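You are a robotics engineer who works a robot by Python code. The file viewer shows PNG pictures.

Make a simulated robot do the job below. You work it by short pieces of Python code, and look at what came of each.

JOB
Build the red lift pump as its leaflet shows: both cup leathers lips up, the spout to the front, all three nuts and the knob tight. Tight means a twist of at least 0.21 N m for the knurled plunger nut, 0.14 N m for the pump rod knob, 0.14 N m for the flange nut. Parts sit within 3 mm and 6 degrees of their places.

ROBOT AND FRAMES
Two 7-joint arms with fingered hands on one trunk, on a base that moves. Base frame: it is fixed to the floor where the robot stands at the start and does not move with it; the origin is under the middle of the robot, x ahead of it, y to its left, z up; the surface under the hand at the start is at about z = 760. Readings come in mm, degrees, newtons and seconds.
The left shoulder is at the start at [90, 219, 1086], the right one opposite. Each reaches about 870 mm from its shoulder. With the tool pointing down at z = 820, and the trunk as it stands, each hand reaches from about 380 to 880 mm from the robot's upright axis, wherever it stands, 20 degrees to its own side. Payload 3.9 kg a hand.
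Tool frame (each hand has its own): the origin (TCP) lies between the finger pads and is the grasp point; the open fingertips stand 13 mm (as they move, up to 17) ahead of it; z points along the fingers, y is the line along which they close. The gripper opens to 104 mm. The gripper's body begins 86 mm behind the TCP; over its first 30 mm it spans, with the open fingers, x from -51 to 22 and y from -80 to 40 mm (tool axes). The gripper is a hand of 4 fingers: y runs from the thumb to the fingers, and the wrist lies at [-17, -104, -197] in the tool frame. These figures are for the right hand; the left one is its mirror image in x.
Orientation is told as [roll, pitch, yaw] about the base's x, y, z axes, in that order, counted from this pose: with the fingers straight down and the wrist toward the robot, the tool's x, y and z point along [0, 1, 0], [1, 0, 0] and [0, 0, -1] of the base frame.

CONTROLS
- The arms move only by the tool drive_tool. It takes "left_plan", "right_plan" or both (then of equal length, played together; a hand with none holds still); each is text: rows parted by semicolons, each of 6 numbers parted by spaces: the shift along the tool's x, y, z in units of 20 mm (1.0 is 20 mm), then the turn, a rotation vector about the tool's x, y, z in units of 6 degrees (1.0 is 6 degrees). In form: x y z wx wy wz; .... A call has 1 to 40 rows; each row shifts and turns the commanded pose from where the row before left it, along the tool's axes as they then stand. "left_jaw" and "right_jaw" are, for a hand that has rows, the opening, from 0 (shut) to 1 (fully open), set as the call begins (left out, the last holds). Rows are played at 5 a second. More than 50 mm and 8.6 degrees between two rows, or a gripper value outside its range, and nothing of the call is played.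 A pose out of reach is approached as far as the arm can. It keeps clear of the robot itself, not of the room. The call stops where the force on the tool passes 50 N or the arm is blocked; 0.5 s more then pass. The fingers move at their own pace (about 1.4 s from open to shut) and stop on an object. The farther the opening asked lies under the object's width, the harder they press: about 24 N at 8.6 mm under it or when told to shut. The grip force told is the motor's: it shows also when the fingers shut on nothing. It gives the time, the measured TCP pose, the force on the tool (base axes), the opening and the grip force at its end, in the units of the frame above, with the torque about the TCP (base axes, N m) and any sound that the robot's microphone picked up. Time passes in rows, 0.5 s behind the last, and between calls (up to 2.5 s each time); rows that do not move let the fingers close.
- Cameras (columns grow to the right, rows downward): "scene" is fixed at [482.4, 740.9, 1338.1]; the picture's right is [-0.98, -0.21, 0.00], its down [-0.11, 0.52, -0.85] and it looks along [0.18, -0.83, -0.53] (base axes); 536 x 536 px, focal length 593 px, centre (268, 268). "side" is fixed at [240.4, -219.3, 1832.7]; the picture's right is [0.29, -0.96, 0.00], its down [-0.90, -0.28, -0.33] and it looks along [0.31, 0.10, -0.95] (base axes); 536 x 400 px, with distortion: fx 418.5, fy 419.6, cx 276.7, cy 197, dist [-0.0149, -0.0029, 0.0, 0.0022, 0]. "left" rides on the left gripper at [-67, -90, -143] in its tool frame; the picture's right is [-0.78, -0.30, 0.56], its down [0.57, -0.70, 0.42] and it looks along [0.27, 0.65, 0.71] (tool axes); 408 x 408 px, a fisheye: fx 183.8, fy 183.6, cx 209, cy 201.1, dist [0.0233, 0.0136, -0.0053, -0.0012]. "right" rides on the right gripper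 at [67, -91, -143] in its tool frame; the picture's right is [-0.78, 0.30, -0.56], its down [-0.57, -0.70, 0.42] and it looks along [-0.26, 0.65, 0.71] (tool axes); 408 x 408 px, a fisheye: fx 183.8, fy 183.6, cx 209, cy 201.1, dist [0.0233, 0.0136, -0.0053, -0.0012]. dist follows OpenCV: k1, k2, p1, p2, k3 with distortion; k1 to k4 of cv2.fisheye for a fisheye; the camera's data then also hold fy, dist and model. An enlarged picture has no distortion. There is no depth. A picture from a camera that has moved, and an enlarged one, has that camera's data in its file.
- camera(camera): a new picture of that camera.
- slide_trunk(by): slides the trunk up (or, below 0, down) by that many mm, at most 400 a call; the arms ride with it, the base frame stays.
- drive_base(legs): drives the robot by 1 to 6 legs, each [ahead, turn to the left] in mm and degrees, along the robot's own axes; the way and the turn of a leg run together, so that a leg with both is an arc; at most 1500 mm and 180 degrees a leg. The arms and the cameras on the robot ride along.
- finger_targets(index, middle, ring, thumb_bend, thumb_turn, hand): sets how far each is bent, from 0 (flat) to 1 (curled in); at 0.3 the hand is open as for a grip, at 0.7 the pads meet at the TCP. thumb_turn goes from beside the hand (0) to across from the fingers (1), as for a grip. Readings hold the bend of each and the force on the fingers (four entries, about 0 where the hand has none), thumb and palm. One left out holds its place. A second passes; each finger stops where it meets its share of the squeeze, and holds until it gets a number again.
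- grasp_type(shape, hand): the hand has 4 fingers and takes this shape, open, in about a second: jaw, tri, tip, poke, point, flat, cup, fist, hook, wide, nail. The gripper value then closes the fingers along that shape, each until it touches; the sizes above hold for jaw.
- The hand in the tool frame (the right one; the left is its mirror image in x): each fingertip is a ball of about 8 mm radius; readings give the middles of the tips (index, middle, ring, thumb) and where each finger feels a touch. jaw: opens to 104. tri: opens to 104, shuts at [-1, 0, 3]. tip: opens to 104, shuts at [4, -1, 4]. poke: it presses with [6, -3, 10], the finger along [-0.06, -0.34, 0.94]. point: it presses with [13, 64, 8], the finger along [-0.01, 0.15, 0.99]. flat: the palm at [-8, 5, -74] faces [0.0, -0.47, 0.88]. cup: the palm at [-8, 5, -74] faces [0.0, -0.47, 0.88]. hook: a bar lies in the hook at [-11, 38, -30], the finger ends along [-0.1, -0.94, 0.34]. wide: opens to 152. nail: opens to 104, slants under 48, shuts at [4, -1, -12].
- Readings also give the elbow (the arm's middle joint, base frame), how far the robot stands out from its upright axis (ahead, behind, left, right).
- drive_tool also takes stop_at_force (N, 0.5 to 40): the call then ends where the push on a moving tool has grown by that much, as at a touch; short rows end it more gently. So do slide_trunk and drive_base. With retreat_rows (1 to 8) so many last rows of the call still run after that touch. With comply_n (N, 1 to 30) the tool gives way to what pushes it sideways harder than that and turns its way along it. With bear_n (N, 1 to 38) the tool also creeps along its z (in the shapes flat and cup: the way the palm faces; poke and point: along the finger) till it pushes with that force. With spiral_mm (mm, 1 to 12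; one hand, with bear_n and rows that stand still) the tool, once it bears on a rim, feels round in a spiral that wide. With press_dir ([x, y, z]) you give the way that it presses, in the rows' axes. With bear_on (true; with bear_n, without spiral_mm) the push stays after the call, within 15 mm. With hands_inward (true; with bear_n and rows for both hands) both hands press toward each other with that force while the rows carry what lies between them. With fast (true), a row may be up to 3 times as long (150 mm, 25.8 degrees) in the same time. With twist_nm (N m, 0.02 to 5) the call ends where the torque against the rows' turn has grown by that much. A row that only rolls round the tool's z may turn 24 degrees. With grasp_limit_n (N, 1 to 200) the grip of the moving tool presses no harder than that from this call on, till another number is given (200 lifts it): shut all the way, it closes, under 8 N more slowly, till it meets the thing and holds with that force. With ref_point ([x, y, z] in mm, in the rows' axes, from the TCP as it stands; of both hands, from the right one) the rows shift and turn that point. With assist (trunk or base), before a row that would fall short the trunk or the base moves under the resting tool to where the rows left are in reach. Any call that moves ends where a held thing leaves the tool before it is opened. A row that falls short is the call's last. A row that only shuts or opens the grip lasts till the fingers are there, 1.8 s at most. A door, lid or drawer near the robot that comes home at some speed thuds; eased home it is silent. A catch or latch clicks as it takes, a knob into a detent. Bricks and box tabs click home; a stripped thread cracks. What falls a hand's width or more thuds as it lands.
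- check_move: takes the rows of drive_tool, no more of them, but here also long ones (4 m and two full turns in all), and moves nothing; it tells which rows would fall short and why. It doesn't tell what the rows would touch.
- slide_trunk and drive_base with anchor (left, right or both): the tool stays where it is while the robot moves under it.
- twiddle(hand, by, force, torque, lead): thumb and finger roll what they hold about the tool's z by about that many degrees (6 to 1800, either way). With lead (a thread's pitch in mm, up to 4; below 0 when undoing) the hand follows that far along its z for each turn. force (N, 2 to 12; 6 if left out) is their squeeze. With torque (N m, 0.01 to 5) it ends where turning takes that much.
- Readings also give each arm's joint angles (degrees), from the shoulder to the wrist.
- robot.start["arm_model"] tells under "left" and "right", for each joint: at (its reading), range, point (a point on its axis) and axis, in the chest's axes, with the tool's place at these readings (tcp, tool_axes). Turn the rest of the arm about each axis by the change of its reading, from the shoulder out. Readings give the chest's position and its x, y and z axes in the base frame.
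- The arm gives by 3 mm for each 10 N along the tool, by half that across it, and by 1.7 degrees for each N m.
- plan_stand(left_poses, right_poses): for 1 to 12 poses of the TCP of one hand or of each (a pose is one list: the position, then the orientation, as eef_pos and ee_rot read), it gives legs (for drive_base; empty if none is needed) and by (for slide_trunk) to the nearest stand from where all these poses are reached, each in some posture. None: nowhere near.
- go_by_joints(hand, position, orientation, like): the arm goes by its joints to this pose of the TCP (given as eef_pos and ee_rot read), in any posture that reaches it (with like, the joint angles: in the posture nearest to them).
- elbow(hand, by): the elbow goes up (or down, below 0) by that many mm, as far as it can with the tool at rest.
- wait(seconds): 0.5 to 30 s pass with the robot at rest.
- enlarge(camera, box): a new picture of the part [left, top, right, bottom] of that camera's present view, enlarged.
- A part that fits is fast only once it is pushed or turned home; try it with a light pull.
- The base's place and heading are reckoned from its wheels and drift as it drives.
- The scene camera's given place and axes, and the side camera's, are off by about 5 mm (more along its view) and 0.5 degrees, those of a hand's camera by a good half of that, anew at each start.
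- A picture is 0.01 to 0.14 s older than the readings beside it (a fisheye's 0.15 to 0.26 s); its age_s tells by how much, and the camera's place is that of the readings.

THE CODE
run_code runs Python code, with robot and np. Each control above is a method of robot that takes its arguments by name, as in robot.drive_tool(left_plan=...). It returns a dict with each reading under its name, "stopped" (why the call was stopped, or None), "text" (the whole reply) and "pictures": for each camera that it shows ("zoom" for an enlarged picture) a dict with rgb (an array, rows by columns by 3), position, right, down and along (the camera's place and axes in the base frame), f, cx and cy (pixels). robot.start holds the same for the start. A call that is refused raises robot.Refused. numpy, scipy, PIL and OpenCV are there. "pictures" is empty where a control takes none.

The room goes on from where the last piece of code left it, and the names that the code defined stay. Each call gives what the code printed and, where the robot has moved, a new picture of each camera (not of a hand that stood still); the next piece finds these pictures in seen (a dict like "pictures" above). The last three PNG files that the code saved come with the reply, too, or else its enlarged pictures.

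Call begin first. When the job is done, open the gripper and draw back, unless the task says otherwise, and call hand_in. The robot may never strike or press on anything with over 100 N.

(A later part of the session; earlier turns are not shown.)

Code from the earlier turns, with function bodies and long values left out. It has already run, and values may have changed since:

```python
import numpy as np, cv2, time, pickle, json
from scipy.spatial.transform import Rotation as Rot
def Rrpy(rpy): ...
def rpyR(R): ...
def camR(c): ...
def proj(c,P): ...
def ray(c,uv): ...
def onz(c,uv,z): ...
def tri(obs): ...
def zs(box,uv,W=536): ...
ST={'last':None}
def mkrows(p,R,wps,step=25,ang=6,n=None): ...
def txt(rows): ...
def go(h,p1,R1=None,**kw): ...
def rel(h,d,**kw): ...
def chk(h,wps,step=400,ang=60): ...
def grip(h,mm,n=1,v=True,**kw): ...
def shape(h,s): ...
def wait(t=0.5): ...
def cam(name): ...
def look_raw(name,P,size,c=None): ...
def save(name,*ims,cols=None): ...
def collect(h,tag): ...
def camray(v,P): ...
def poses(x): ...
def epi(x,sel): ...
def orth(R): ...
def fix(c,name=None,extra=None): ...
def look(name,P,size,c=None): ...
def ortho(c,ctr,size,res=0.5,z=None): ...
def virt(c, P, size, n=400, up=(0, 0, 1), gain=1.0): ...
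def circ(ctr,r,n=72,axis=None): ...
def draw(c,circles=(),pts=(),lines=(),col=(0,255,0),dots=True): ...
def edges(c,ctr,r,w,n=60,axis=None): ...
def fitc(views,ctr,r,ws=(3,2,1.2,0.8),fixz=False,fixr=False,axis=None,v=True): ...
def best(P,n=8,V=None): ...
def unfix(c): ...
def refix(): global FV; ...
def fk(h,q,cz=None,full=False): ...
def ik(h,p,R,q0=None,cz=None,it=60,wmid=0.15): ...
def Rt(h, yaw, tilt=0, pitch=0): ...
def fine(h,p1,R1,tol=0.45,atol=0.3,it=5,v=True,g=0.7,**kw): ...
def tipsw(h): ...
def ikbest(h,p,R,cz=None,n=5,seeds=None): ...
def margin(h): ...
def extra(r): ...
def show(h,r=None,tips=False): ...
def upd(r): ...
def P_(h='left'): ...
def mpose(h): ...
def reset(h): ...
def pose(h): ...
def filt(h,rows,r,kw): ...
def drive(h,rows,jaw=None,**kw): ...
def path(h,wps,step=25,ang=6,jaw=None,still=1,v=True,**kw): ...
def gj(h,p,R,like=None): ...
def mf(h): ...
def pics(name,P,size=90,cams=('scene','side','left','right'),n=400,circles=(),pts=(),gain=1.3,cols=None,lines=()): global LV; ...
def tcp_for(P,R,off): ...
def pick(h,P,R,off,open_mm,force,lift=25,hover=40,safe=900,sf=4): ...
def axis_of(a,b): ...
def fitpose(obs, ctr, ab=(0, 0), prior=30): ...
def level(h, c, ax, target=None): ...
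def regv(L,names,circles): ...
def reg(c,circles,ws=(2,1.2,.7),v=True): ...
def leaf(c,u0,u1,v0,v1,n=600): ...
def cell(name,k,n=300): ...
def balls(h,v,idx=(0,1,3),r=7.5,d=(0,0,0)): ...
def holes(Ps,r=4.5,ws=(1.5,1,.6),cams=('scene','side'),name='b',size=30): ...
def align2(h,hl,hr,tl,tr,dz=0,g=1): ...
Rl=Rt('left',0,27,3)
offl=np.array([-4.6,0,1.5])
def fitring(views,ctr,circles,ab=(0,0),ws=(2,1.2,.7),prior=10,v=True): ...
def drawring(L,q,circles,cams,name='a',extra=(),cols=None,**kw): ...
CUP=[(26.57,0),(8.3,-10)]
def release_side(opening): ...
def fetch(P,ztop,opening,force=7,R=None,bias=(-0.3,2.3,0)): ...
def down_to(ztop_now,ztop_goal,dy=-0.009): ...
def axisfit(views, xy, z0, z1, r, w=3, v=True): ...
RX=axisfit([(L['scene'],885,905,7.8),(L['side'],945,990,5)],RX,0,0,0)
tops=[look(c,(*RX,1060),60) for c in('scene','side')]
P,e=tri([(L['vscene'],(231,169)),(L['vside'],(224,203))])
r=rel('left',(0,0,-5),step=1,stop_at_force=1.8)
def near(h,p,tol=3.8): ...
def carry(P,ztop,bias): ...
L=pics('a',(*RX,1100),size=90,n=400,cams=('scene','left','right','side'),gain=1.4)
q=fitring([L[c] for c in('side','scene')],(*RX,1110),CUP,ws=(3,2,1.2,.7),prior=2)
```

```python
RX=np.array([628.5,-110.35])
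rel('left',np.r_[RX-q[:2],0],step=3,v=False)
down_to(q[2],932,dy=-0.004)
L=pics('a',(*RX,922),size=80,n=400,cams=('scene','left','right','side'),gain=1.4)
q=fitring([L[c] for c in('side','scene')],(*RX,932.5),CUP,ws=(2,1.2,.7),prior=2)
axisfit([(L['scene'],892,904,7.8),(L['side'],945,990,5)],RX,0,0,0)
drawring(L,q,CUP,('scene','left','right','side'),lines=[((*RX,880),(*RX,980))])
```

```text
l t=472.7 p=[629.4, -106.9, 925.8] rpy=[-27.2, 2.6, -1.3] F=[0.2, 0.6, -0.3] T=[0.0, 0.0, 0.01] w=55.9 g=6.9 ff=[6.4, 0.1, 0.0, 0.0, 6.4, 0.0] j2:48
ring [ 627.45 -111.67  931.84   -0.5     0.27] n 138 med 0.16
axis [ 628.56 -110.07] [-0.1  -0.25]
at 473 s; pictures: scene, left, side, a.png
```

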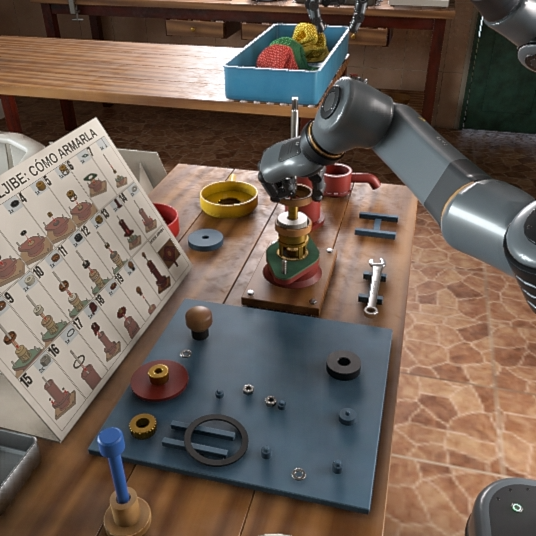

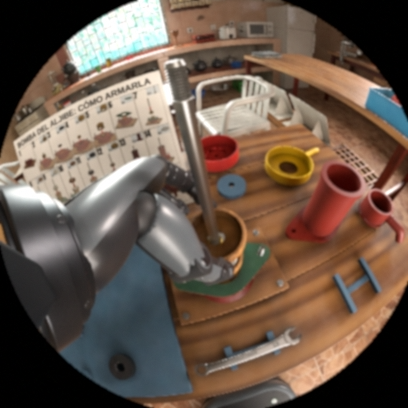

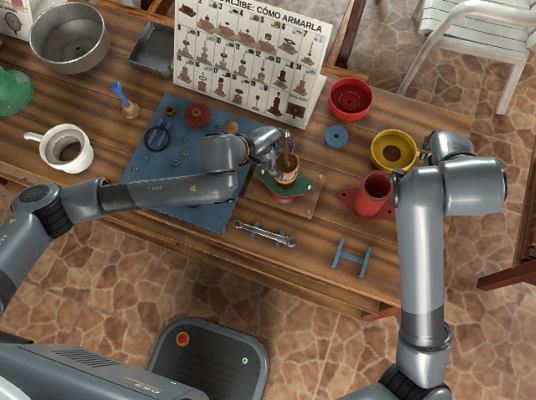

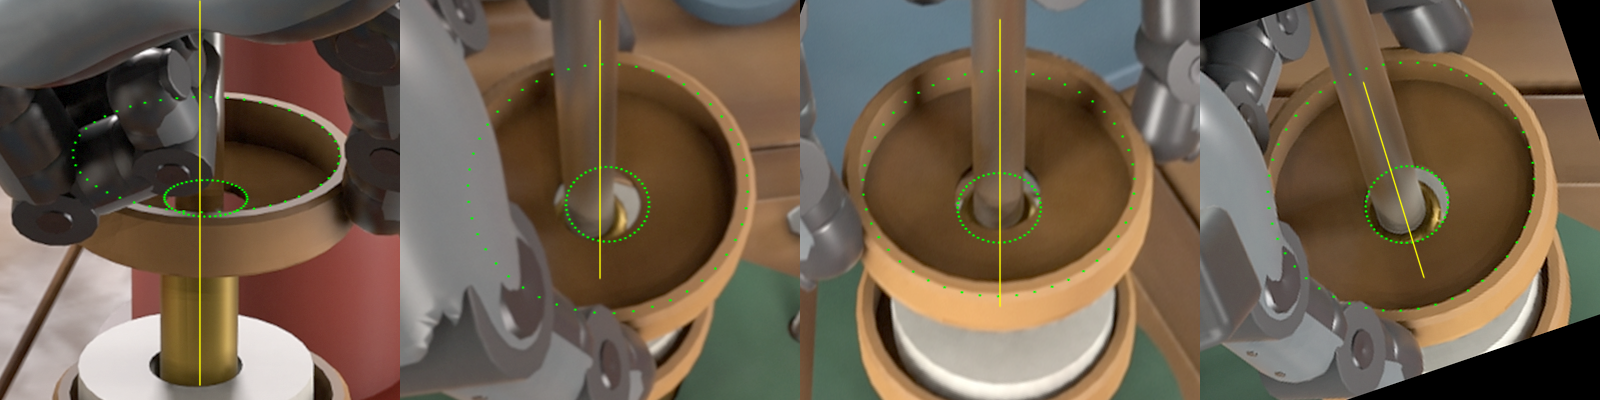

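```python
RX=np.array([628.5,-110.2])
rel('left',np.r_[RX-q[:2],-2],step=2,v=False)
r=rel('left',(0,0,-12),step=1,stop_at_force=2); assert not r['stopped']
r=rel('left',(0,0,-22),step=1.5,stop_at_force=2.5)
L=pics('b',(*RX,895),size=100,n=400,cams=('scene','side','right'),gain=1.2,circles=[((*RX,898.5),26.57)])
assert pose('left')[0][2]<897
release_side(76)
pick('left',(516.1,111.7,783.3),Rl,offl,60,7,lift=0)
carry((516.1,111.7),787.15,(0,1,-1))
L=pics('a',(*RX,1100),size=90,n=400,cams=('scene','left','right','side'),gain=1.8)
BK=[(23.9,0),(9.0,0)]
q=fitring([L[c] for c in('side','scene')],(*RX,1109.5),BK,ws=(3,2,1.2,.7),prior=2)
drawring(L,q,BK,('scene','left','right','side'),extra=[((*RX,1083),3.5)])
```

```text
l t=476.3 p=[628.8, -105.0, 912.5] rpy=[-27.2, 2.6, -1.3] F=[0.5, 0.5, 0.7] T=[0.0, 0.02, 0.0] w=55.0 g=7.3 ff=[6.5, 0.0, 0.1, 0.0, 6.3, 0.0] j2:47
  >> stopped in row 16 (left hand): the force on the tool changed by as much as was asked; the commanded pose now lies on the row's line, as far along as the tool got
l t=480.1 p=[630.0, -104.7, 891.1] rpy=[-27.2, 2.6, -1.3] F=[-0.6, 0.3, 0.4] T=[-0.03, 0.02, -0.01] w=54.2 g=7.4 ff=[6.2, 0.0, 0.0, 0.1, 6.3, 0.1] j2:46 STOP=stopped in row 16 (left hand): the force on the tool changed by as much as was asked; the commanded pose now lies on the row's line, as far along as the tool got
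l t=485.4 p=[629.1, 24.3, 940.9] rpy=[-27.1, 2.5, -1.3] F=[0.6, -0.5, 0.1] T=[0.01, -0.01, 0.0] w=73.4 g=0.2 ff=[0.0, 0.0, 0.0, 0.0, 0.0, 0.1] j4:41
l t=491.1 p=[516.9, 115.3, 783.3] rpy=[-27.1, 2.6, -1.3] F=[0.5, -0.3, 0.5] T=[0.02, 0.01, -0.02] w=59.9 g=0.1 ff=[0.0, 0.0, 0.0, 0.1, 0.0, 0.0] j4:36
l t=493.2 p=[516.7, 115.1, 783.7] rpy=[-27.1, 2.6, -1.3] F=[0.0, -0.1, 0.9] T=[-0.02, 0.01, 0.0] w=42.7 g=7.3 ff=[6.0, 0.1, 0.0, 0.0, 6.2, 0.1] j4:36
   tips=[[-9.8, 28.2, 4.1], [10.5, -2.9, -54.8], [30.1, -6.3, -63.6], [0.8, -32.1, 3.2]] bend=[0.55, 0.99, 1.0, 0.52, 1.0]
l t=494.5 p=[516.6, 116.2, 803.8] rpy=[-27.1, 2.5, -1.2] F=[-1.1, -0.2, -0.6] T=[-0.02, 0.02, 0.01] w=42.6 g=7.0 ff=[6.0, 0.0, 0.0, 0.0, 5.9, 0.0] j4:32
   tips=[[-9.8, 28.2, 4.1], [11.5, -3.8, -56.9], [29.0, -4.7, -63.9], [0.8, -32.1, 3.2]] bend=[0.55, 1.0, 1.0, 0.53, 1.0]
l t=499.9 p=[630.1, -107.3, 1105.5] rpy=[-27.1, 2.6, -1.3] F=[0.3, -0.3, 0.0] T=[-0.02, -0.02, -0.01] w=42.1 g=6.5 ff=[6.1, 0.0, 0.1, 0.1, 6.1, 0.0] j6:44
ring [ 629.19 -111.22 1108.56   -1.44    0.41] n 147 med 0.17
at 501 s; pictures: scene, left, side, b.png, a.png
```

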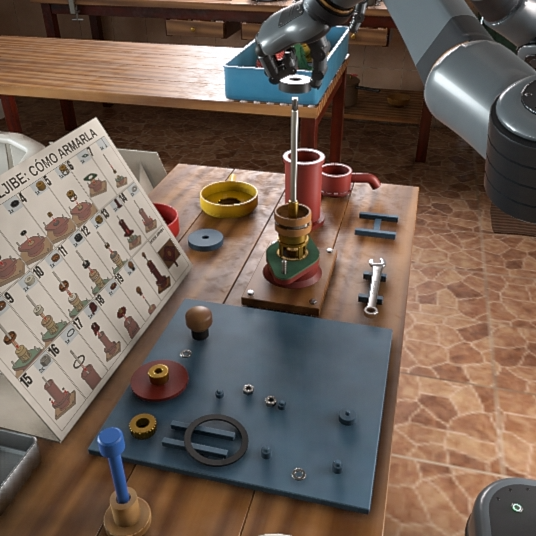

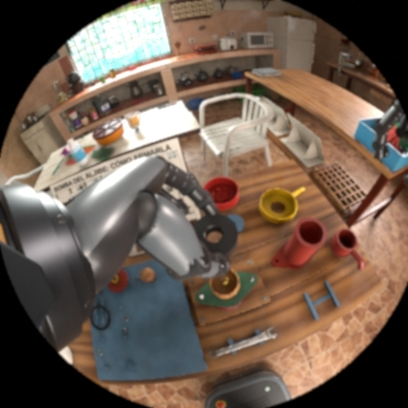

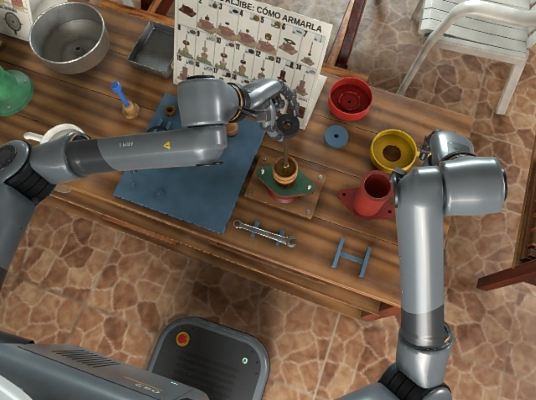

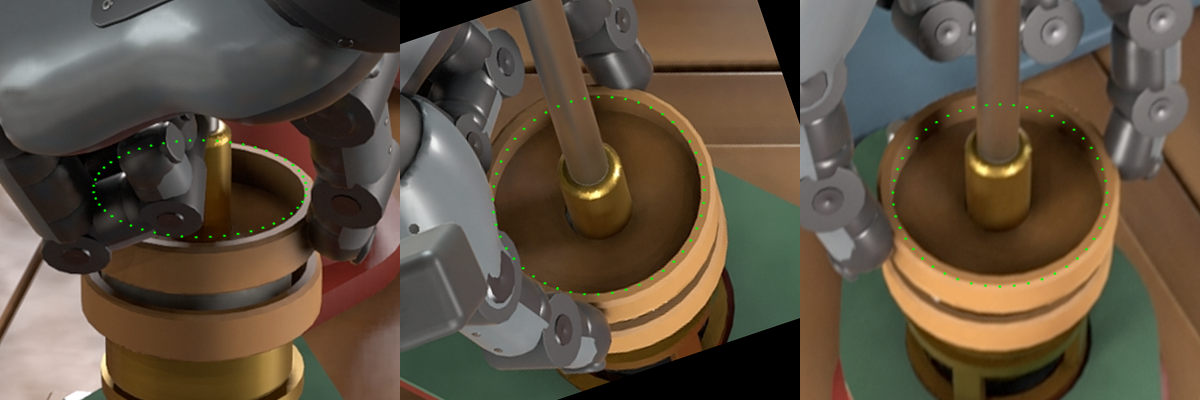

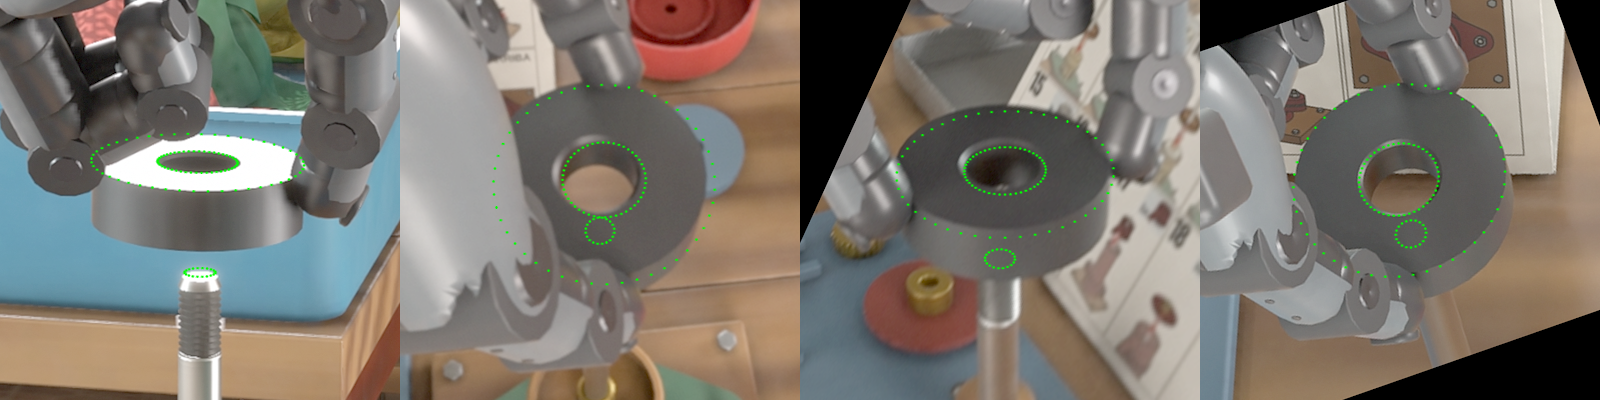

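```python
rel('left',np.r_[RX-q[:2],0],step=3,v=False)
down_to(q[2],933,dy=0.0)
L=pics('a',(*RX,922),size=80,n=400,cams=('scene','left','right','side'),gain=1.8)
q=fitring([L[c] for c in('side','scene')],(*RX,933),BK,ws=(2,1.2,.7),prior=2)
axisfit([(L['scene'],900,905,7.8),(L['side'],945,990,5)],RX,0,0,0)
drawring(L,q,BK,('scene','left','right','side'),lines=[((*RX,880),(*RX,980))]); print(ST['last']['left_joint angles'],ST['last']['left_elbow'])
```

```text
l t=509.8 p=[628.9, -105.7, 931.2] rpy=[-27.1, 2.6, -1.4] F=[0.4, -0.1, -0.4] T=[-0.02, 0.01, -0.01] w=42.2 g=6.9 ff=[6.3, 0.0, 0.0, 0.0, 6.2, 0.0] j2:50
ring [ 628.73 -109.29  934.71   -1.05    0.72] n 134 med 0.15
axis [ 628.65 -109.9 ] [-0.2  -0.25]
[56.3, 27.4, -65.6, 89.9, 34.0, -55.0, 86.2] [336.1, 289.8, 1097.9]
at 510 s; pictures: scene, left, side, a.png
```

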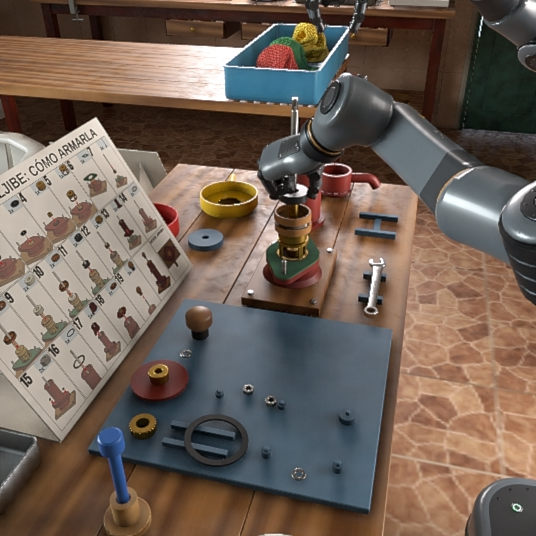

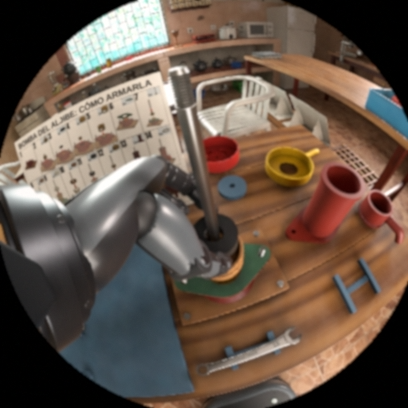

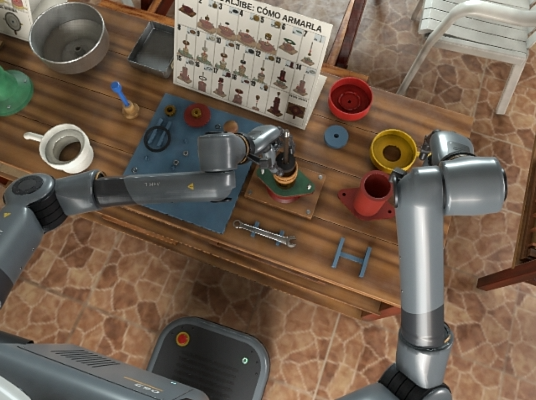

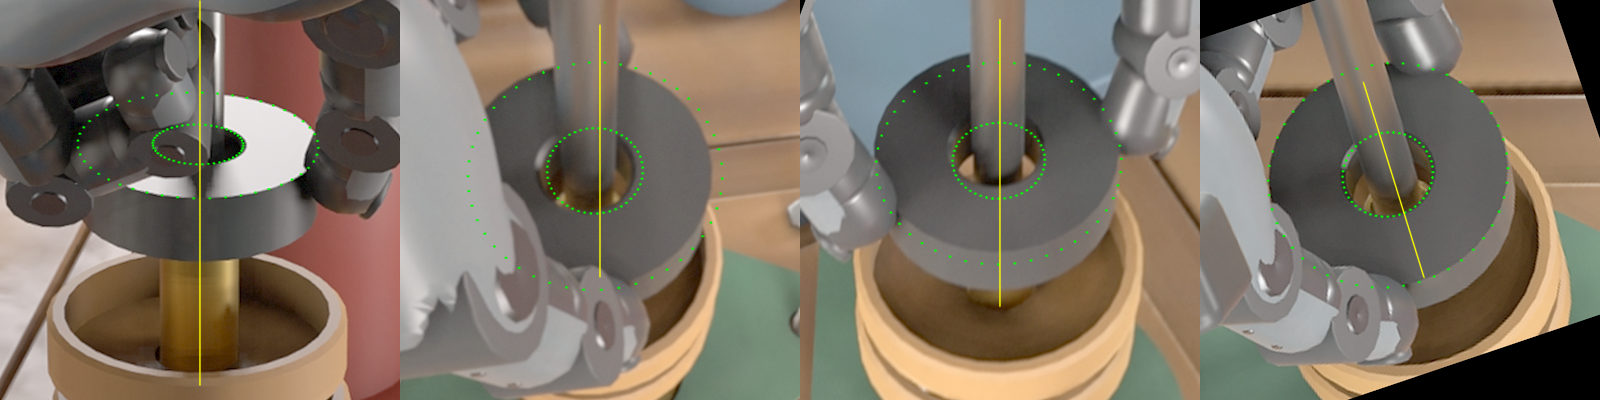

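```python
RX=np.array([628.55,-110.1])
rel('left',np.r_[RX-q[:2]+[0,0.15],-3],step=2,v=False)
r=rel('left',(0,0,-10),step=1,stop_at_force=2); assert not r['stopped']
r=rel('left',(0,0,-15),step=1,stop_at_force=1.8)
assert pose('left')[0][2]<910
release_side(68)
go('left',(560,30,1000),Rl,v=False)
L=pics('b',(*RX,900),size=100,n=400,cams=('side','right'),gain=1.4,circles=[((*RX,901.8),23.9)])
z=look('side',(700,260,782),420); im,_,_=ortho(z,(700,260,782),300,0.4)
for k in range(-140,141,20):
    c=int(374.5+k/0.4); im[c,::6]=(255,255,0); im[::6,c]=(255,255,0)
save('a',im)
a=fix(cam('scene'),'scene'); b=fix(cam('side'),'side'); print(tri([(a,(111,437)),(b,(116.5,85.5))]))
```

```text
l t=513.2 p=[628.0, -107.0, 917.4] rpy=[-27.1, 2.6, -1.4] F=[-0.4, -0.6, -0.8] T=[0.01, 0.0, -0.01] w=42.0 g=7.0 ff=[6.5, 0.1, 0.0, 0.0, 6.1, 0.0] j2:50
  >> stopped in row 16 (left hand): the force on the tool changed by as much as was asked; the commanded pose now lies on the row's line, as far along as the tool got
l t=517.1 p=[626.8, -106.8, 902.3] rpy=[-27.1, 2.7, -1.3] F=[1.0, -0.5, 1.6] T=[-0.01, 0.03, 0.02] w=42.0 g=7.0 ff=[6.7, 0.0, 0.1, 0.0, 7.3, 0.0] j2:50 STOP=stopped in row 16 (left hand): the force on the tool changed by as much as was asked; the commanded pose now lies on the row's line, as far along as the tool got
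l t=522.5 p=[627.6, 24.1, 952.9] rpy=[-27.0, 2.6, -1.2] F=[-0.7, 0.3, 0.4] T=[0.0, -0.01, 0.0] w=68.3 g=0.0 ff=[0.0, 0.0, 0.0, 0.0, 0.0, 0.0] j4:39
(array([720.33, 386.37, 893.37]), [0.78, 0.78])
at 524 s; pictures: scene, left, side, b.png, a.png
```

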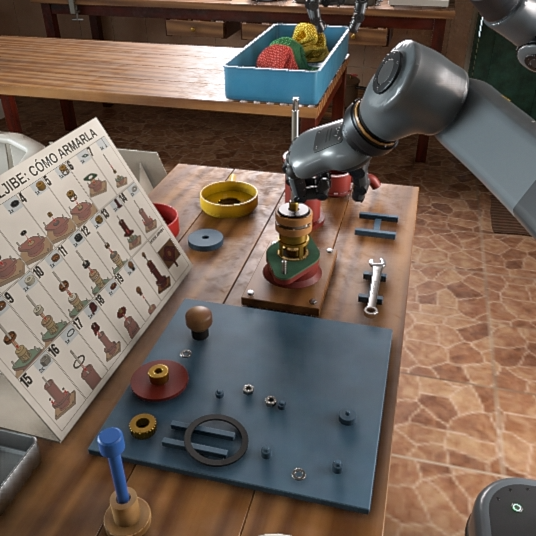

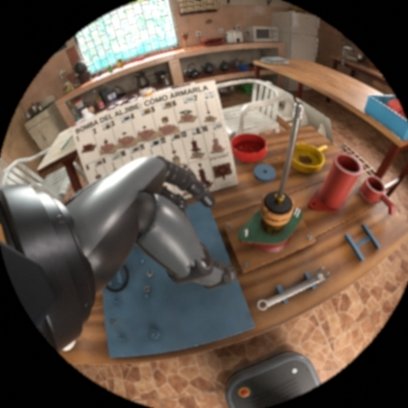

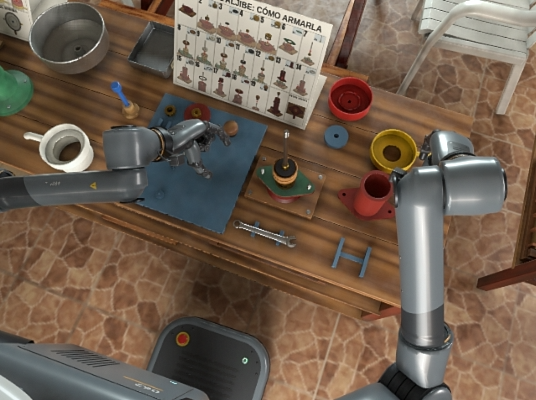

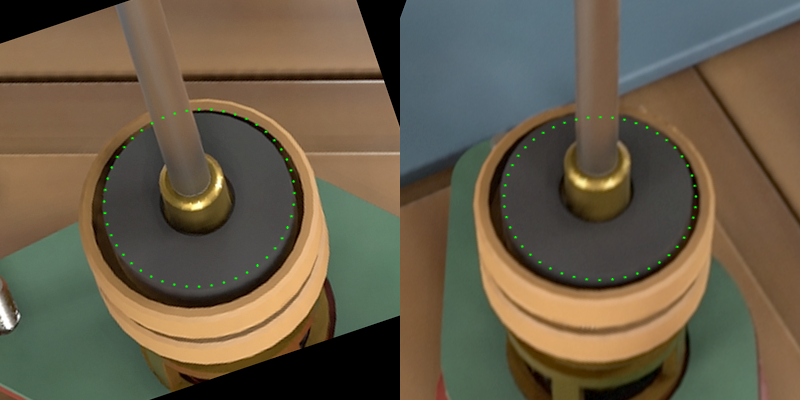

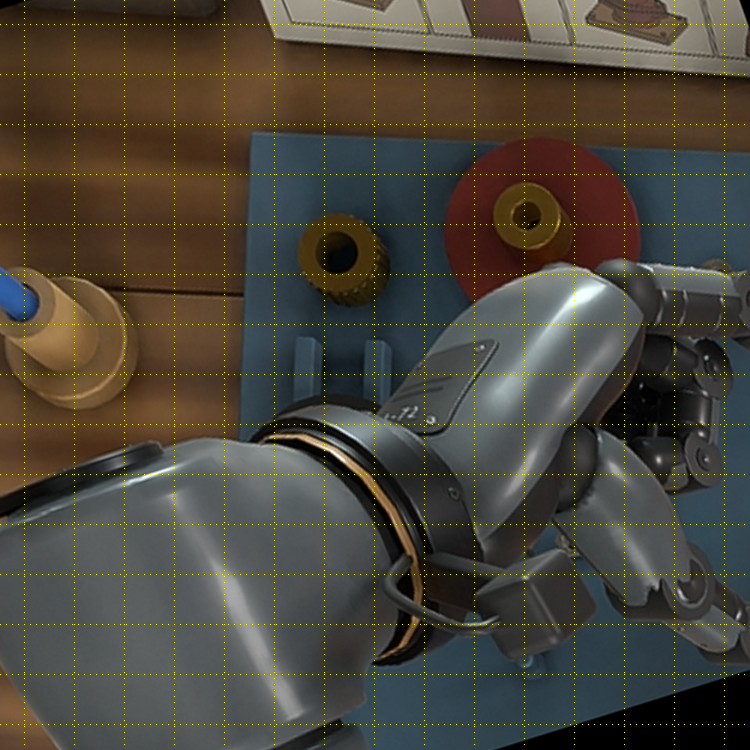

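```python
KN=np.array([746.8,272.3,785.5])
for yaw in (50,60,70):
    R=Rt('left',yaw,27,4.5); print(yaw,ik('left',tcp_for((*KN[:2],782),R,offl),R,wmid=0.05))
q0=None
for yaw in range(60,-111,-20):
    R=Rt('left',yaw,27,4.5); o=ik('left',tcp_for((*RX,910),R,offl),R,q0,wmid=0.05); q0=o[0]; print(yaw,o[0].round(),round(o[1],1),round(o[2]),o[3].round())
for yaw,tl in((0,60),(-30,60),(20,60)):
    R=Rt('right',yaw,tl,4); o=ik('right',(*RX,857),R,wmid=0.05); print('R',yaw,o[0].round(),round(o[1],1),round(o[2]),o[3].round())
```

```text
50 (array([ 39.2 ,  35.44, -51.9 ,  59.11,  19.07, -42.77, 105.33]), np.float64(4.114224705138725e-13), 57.10940998234899, array([ 275.62,  348.94, 1050.8 ]))
60 (array([ 39.06,  31.97, -50.06,  57.93,  12.56, -50.31, 115.39]), np.float64(6.057585886560807e-13), 54.97294962598184, array([ 277.86,  333.88, 1043.31]))
70 (array([ 40.15,  28.  , -48.91,  54.93,   8.41, -57.45, 124.  ]), np.float64(3.135470759183649e-13), 48.00063694889299, array([ 284.28,  314.63, 1039.59]))
60 [ 52.   1. -62.  72.   5. -95. 136.] 0.0 20 [ 310.  168. 1053.]
40 [ 48.   9. -60.  81.   6. -83. 118.] 0.0 32 [ 304.  211. 1039.]
20 [ 47.  16. -58.  86.  15. -69. 100.] 0.0 39 [ 306.  247. 1043.]
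0 [ 50.  22. -58.  86.  31. -57.  78.] 0.0 45 [ 317.  272. 1062.]
-20 [ 56.  25. -60.  80.  56. -49.  49.] 0.0 48 [ 337.  276. 1093.]
-40 [ 63.  20. -57.  66.  82. -53.  13.] 0.0 43 [ 354.  246. 1119.]
-60 [ 75.   3. -48.  28.  96. -69. -27.] 0.0 26 [ 361.  148. 1161.]
-80 [ 74.   1. -43.  28.  91. -82. -42.] 52.1 24 [ 358.  141. 1158.]
-100 [ 76.   0. -46.  28.  91. -92. -55.] 95.7 23 [ 357.  133. 1162.]
R 0 [ 16.  17.  -6.  85.  70. -55.  15.] 0.0 40 [ 186. -300.  967.]
R -30 [  2.  10. -15.  98.  20. -33.  61.] 0.0 33 [ 111. -262.  939.]
R 20 [ 32.  20.  -5.  62.  85. -72.  -6.] 0.0 43 [ 261. -298. 1011.]
at 524 s; pictures: none, as the robot has not moved
```

```python
Rk=Rt('left',65,27,4.2); Rk0=Rt('left',0,27,4.2); offk=np.array([-4.3,-0.3,1.7])
go('left',(660,200,960),Rk,v=False)
pick('left',(*KN[:2],782.3),Rk,offk,44,8,lift=0,safe=930)
rel('left',(0,0,20),step=5,v=False); show('left',tips=True)
assert ST['last']['left_finger forces'][4]>2
L=pics('b',KN+[0,0,15],size=90,n=400,cams=('left','side'),gain=1.5,circles=[(KN+[0,0,20],15.8)])
p,R=pose('left'); off=R.T@(KN+[0,0,20]-p)
path('left',[((p[0]-10,p[1]-10,930),R),(tcp_for((RX[0],RX[1]+200,1000),Rk0,off),Rk0),(tcp_for((RX[0],RX[1]+80,1116),Rk0,off),Rk0),(tcp_for((*RX,1116),Rk0,off),Rk0),(tcp_for((*RX,1110),Rk0,off),Rk0)],step=20); wait(1)
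L=pics('a',(*RX,1100),size=70,n=400,cams=('scene','left','right','side'),gain=1.4)
KR=[(15.8,0),(8.3,0)]
q=fitring([L[c] for c in('side','scene')],(*RX,1109.5),KR,ws=(3,2,1.2,.7),prior=2)
drawring(L,q,KR,('scene','left','right','side'),extra=[((*RX,1083),3.5)])
```

```text
l t=532.6 p=[744.3, 274.5, 783.2] rpy=[-27.1, 3.5, 63.1] F=[-0.3, 0.3, 0.5] T=[0.02, -0.01, -0.02] w=44.3 g=0.0 ff=[0.1, 0.0, 0.0, 0.1, 0.0, 0.1] j7:44
l t=534.7 p=[744.3, 274.5, 783.0] rpy=[-26.9, 3.6, 63.2] F=[0.4, -0.6, 0.3] T=[0.01, -0.03, -0.02] w=26.4 g=8.3 ff=[6.9, 0.1, 0.0, 0.1, 6.7, 0.1] j7:44
   tips=[[-8.2, 18.0, 4.6], [11.6, -3.2, -55.0], [29.7, -4.8, -63.1], [1.7, -22.6, 2.2]] bend=[0.62, 0.99, 1.0, 0.59, 1.0]
l t=535.9 p=[743.4, 274.8, 803.6] rpy=[-26.9, 3.6, 63.3] F=[-0.6, 0.4, 0.2] T=[-0.04, -0.04, -0.01] w=26.4 g=7.8 ff=[7.0, 0.0, 0.0, 0.0, 6.8, 0.0] j7:45
   tips=[[-8.2, 18.0, 4.6], [11.3, -2.4, -56.7], [30.4, -5.3, -64.5], [0.2, -21.9, 2.3]] bend=[0.62, 1.0, 1.0, 0.59, 1.0]
l t=543.0 p=[626.8, -106.6, 1106.4] rpy=[-27.2, 3.7, -2.3] F=[0.4, 0.6, 0.4] T=[-0.03, -0.02, 0.04] w=26.3 g=7.8 ff=[6.7, 0.0, 0.0, 0.1, 6.4, 0.0] j4:46
ring [ 629.68 -109.87 1109.37   -3.34   -0.63] n 84 med 0.27
at 544 s; pictures: scene, left, side, b.png, a.png
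```

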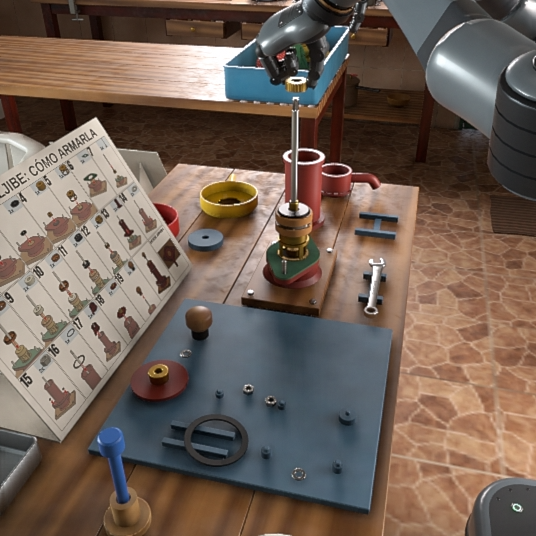

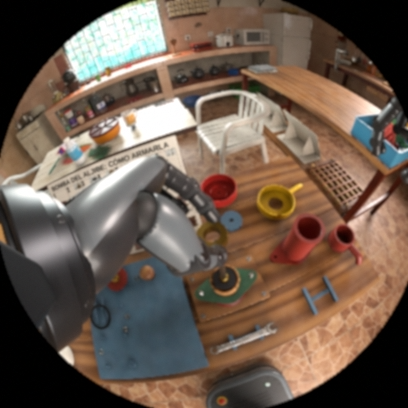

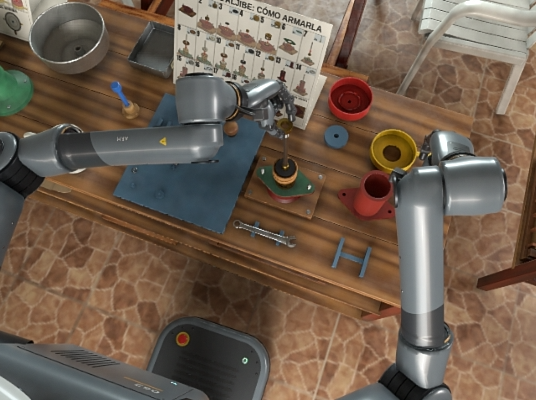

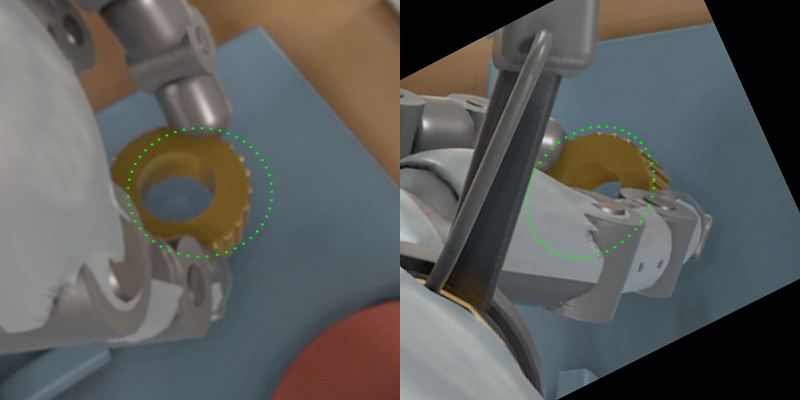

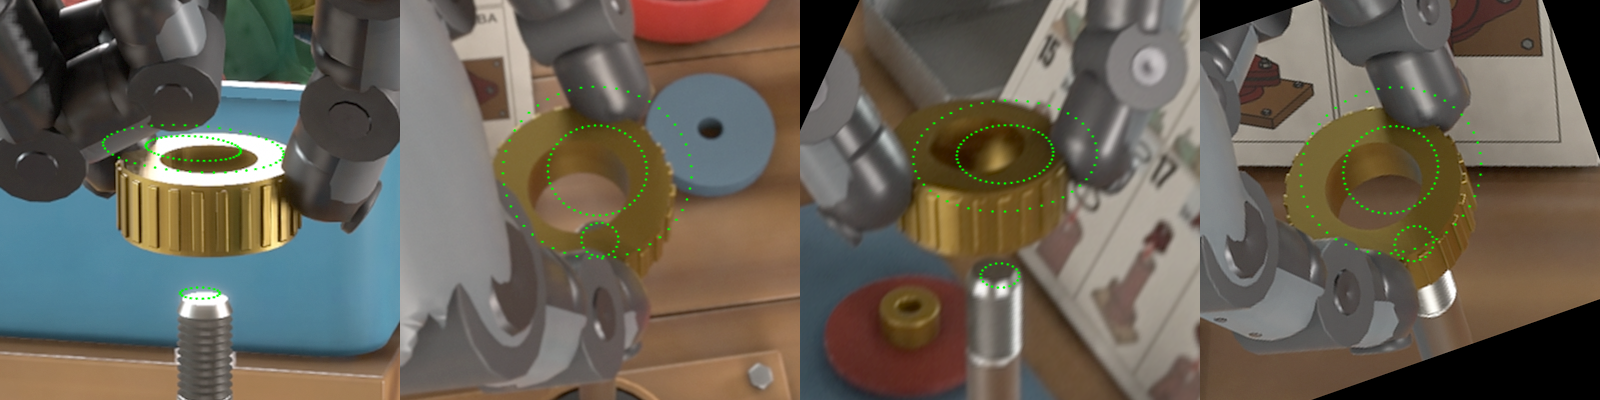

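```python
P,e=tri([(L['vscene'],(209,158)),(L['vside'],(179,185))]); print(P,e)
KR=[(15.6,0),(8.5,0)]
q=fitring([L[c] for c in('side','scene')],P,KR,ws=(1,.7),prior=3)
drawring(L,q,KR,('scene','left','right','side'))
def rodaxis(z0=940,z1=975):
    V=[look(c,(*RX,(z0+z1)/2),70) for c in('scene','side')]
    return axisfit(V,RX,z0,z1,5)
rt=rodaxis(1020,1055); rb=rodaxis(925,960)
```

```text
[ 626.88 -107.72 1108.5 ] [0.36, 0.36]
ring [ 626.92 -106.92 1108.77    0.5     0.48] n 118 med 0.18
axis [ 627.69 -110.09] [ 0.85 -0.25]
axis [ 627.73 -109.76] [ 0.75 -0.55]
at 544 s; pictures: a.png
```

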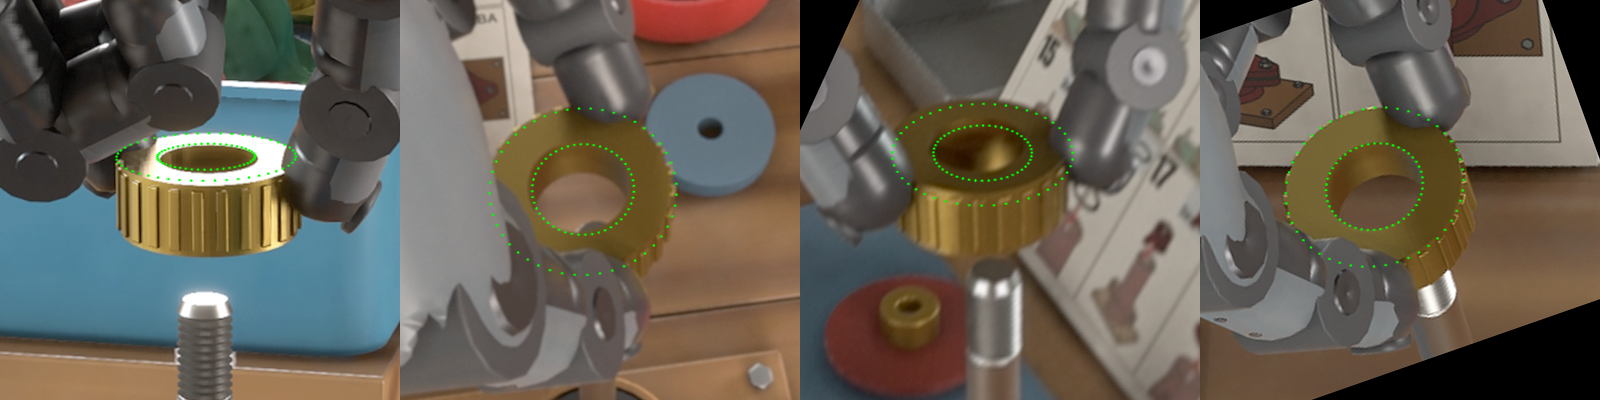

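```python
RX=np.array([627.7,-109.9])
rel('left',np.r_[RX-q[:2]+[0,.3],0],step=3,v=False)
down_to(q[2],930,dy=0.0)
L=pics('a',(*RX,922),size=70,n=400,cams=('scene','left','right','side'),gain=1.4)
q=fitring([L[c] for c in('side','scene')],(*RX,930.5),KR,ws=(2,1.2,.7),prior=2)
drawring(L,q,KR,('scene','left','right','side'),lines=[((*RX,880),(*RX,980))]); print(ST['last']['left_joint angles'],ST['last']['left_elbow'])
```

```text
l t=552.9 p=[625.8, -108.3, 925.8] rpy=[-27.1, 3.7, -2.3] F=[0.2, 0.0, -1.0] T=[0.02, -0.03, 0.02] w=25.8 g=8.7 ff=[6.6, 0.0, 0.0, 0.0, 6.5, 0.1] j2:52
ring [ 626.61 -108.49  930.99   -1.14    0.17] n 117 med 0.25
[59.7, 29.3, -70.0, 89.8, 37.6, -52.3, 88.3] [340.3, 292.5, 1113.4]
at 553 s; pictures: scene, left, side, a.png
```

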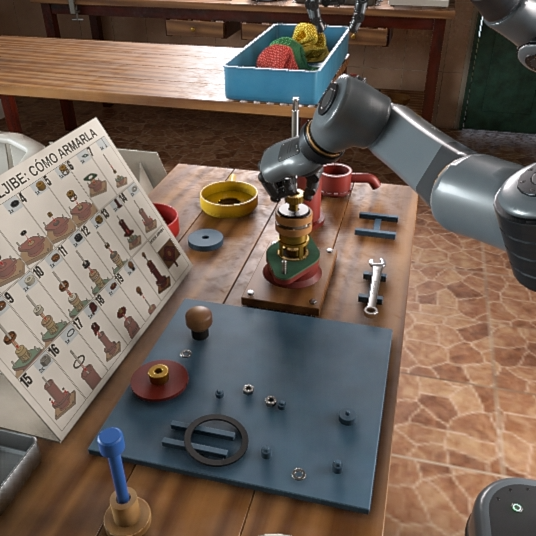

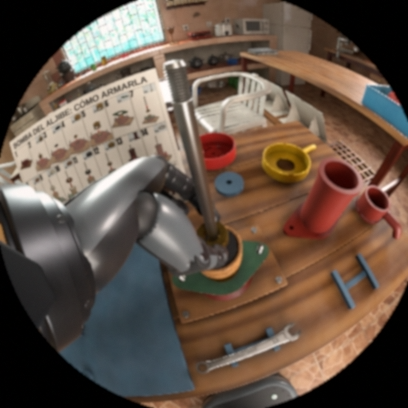

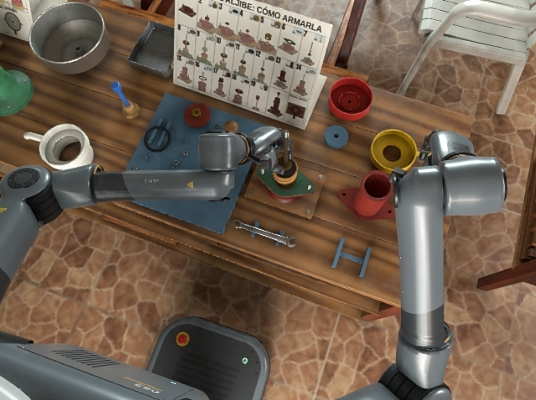

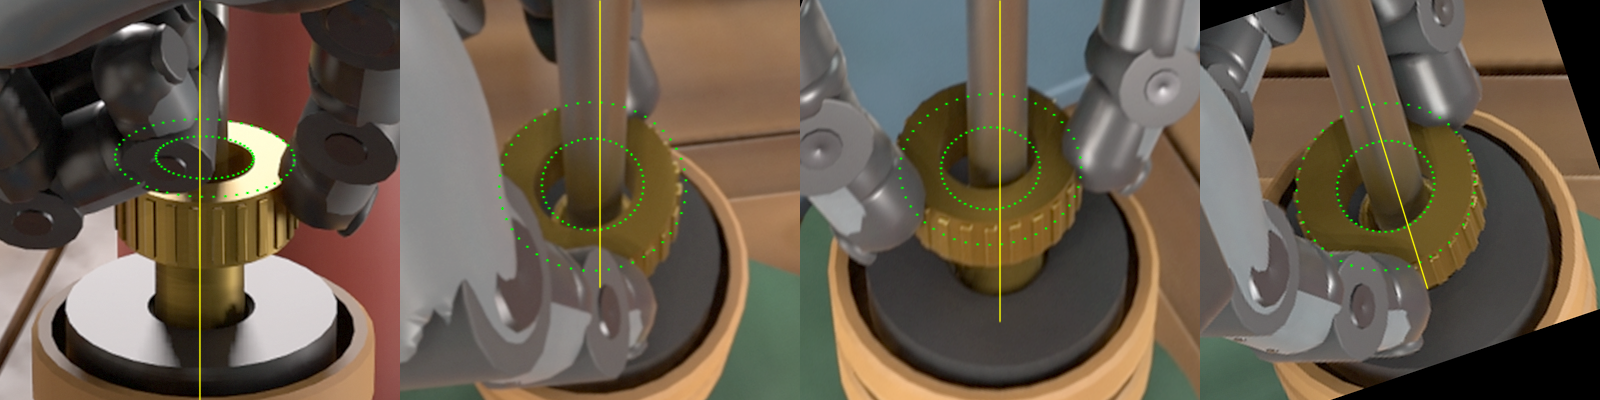

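```python
rel('left',np.r_[RX-q[:2],-1],step=2,v=False)
r=rel('left',(0,0,-17),step=0.8,stop_at_force=2)
L=pics('a',(*RX,915),size=70,n=400,cams=('scene','left','right','side'),gain=1.4)
zt=pose('left')[0][2]+5
q=fitring([L[c] for c in('side','scene')],(*RX,zt),KR,ws=(2,1.2,.7),prior=2)
drawring(L,q,KR,('scene','left','right','side'),lines=[((*RX,880),(*RX,980))])
```

```text
>> stopped in row 16 (left hand): the force on the tool changed by as much as was asked; the commanded pose now lies on the row's line, as far along as the tool got
l t=557.6 p=[627.1, -108.4, 915.4] rpy=[-27.1, 3.7, -2.3] F=[0.3, -0.6, 0.8] T=[-0.01, 0.02, -0.03] w=26.0 g=7.7 ff=[6.9, 0.0, 0.1, 0.1, 6.7, 0.0] j2:51 STOP=stopped in row 16 (left hand): the force on the tool changed by as much as was asked; the commanded pose now lies on the row's line, as far along as the tool got
ring [ 627.71 -109.72  919.92   -0.17   -1.78] n 106 med 0.2
at 558 s; pictures: scene, left, side, a.png
```

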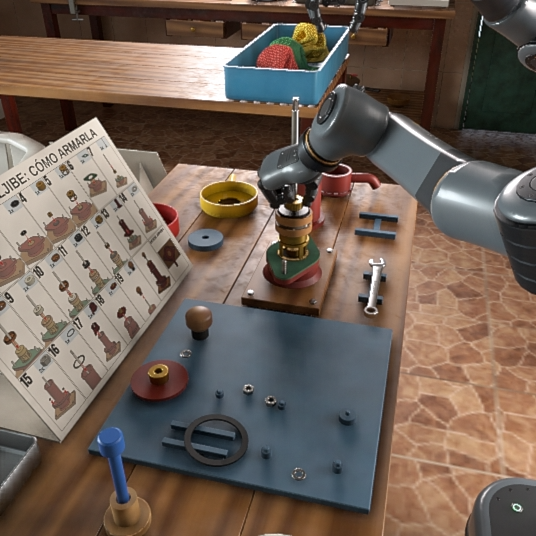

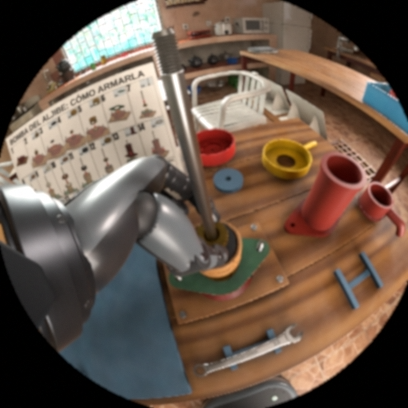

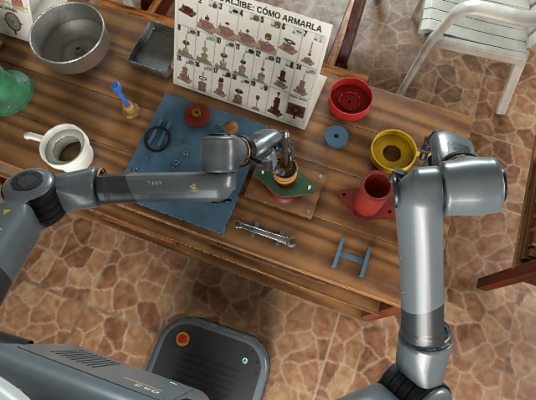

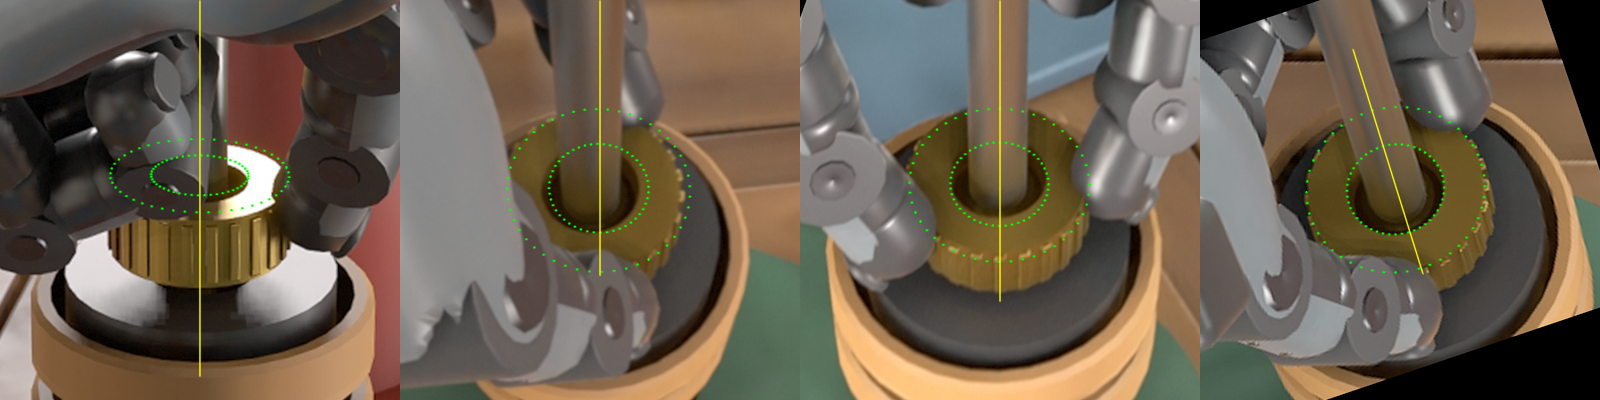

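```python
def Rz(a): return Rot.from_euler('z',a,degrees=True).as_matrix()
def spin(h,axis_xy,deg,dz=0,stepdeg=5,v=True,**kw):
    p,R=pose(h); c=np.r_[axis_xy,p[2]]; n=max(1,int(np.ceil(abs(deg)/stepdeg)))
    wps=[(c+Rz(deg*i/n)@(p-c)+[0,0,dz*i/n],Rz(deg*i/n)@R) for i in range(1,n+1)]
    return path(h,wps,step=40,ang=8.5,v=v,**kw)
def nutview(z=912):
    s=look('scene',(*RX,z),70); return virt(s,(*RX,z),50,250,gain=1.4)
def marks(v):
    # near bottom edge of the nut for bottoms at 902..908
    a=v['position'][:2]-RX; a/=np.linalg.norm(a); im=v['rgb'].copy()
    for z in range(902,909,2):
        u=proj(v,np.r_[RX+a*15.8,z])[0]; cv2.line(im,(int(u[0])-4,int(u[1])),(int(u[0])+4,int(u[1])),(0,255,0) if z!=902 else (255,0,0),1)
    return im
ims=[marks(nutview())]
rel('left',(0,0,-0.4),v=False)
r=spin('left',RX,-42,dz=-0.3,twist_nm=0.2,still=2); print(mf('left'))
ims.append(marks(nutview()))
grip('left',42,n=2)
ims.append(marks(nutview()))
save('a',*ims)
```

```text
l t=560.4 p=[628.1, -108.8, 914.5] rpy=[-27.4, 3.6, -44.0] F=[-0.1, -2.2, 0.8] T=[-0.01, 0.05, 0.03] w=26.0 g=8.7 ff=[7.6, 0.0, 0.1, 0.1, 6.9, 0.0] j2:46
[-1.6, -1.34, 0.48]
l t=562.0 p=[629.2, -107.7, 914.3] rpy=[-27.2, 3.6, -44.5] F=[-0.4, 0.0, 0.4] T=[0.01, 0.04, 0.02] w=42.5 g=0.0 ff=[0.1, 0.1, 0.0, 0.0, 0.0, 0.1] j2:46
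   tips=[[-9.9, 27.0, 4.2], [11.1, -2.9, -45.7], [30.1, -7.2, -55.3], [-0.7, -30.0, 3.3]] bend=[0.54, 0.93, 0.95, 0.53, 1.0]
at 562 s; pictures: scene, left, side, a.png
```

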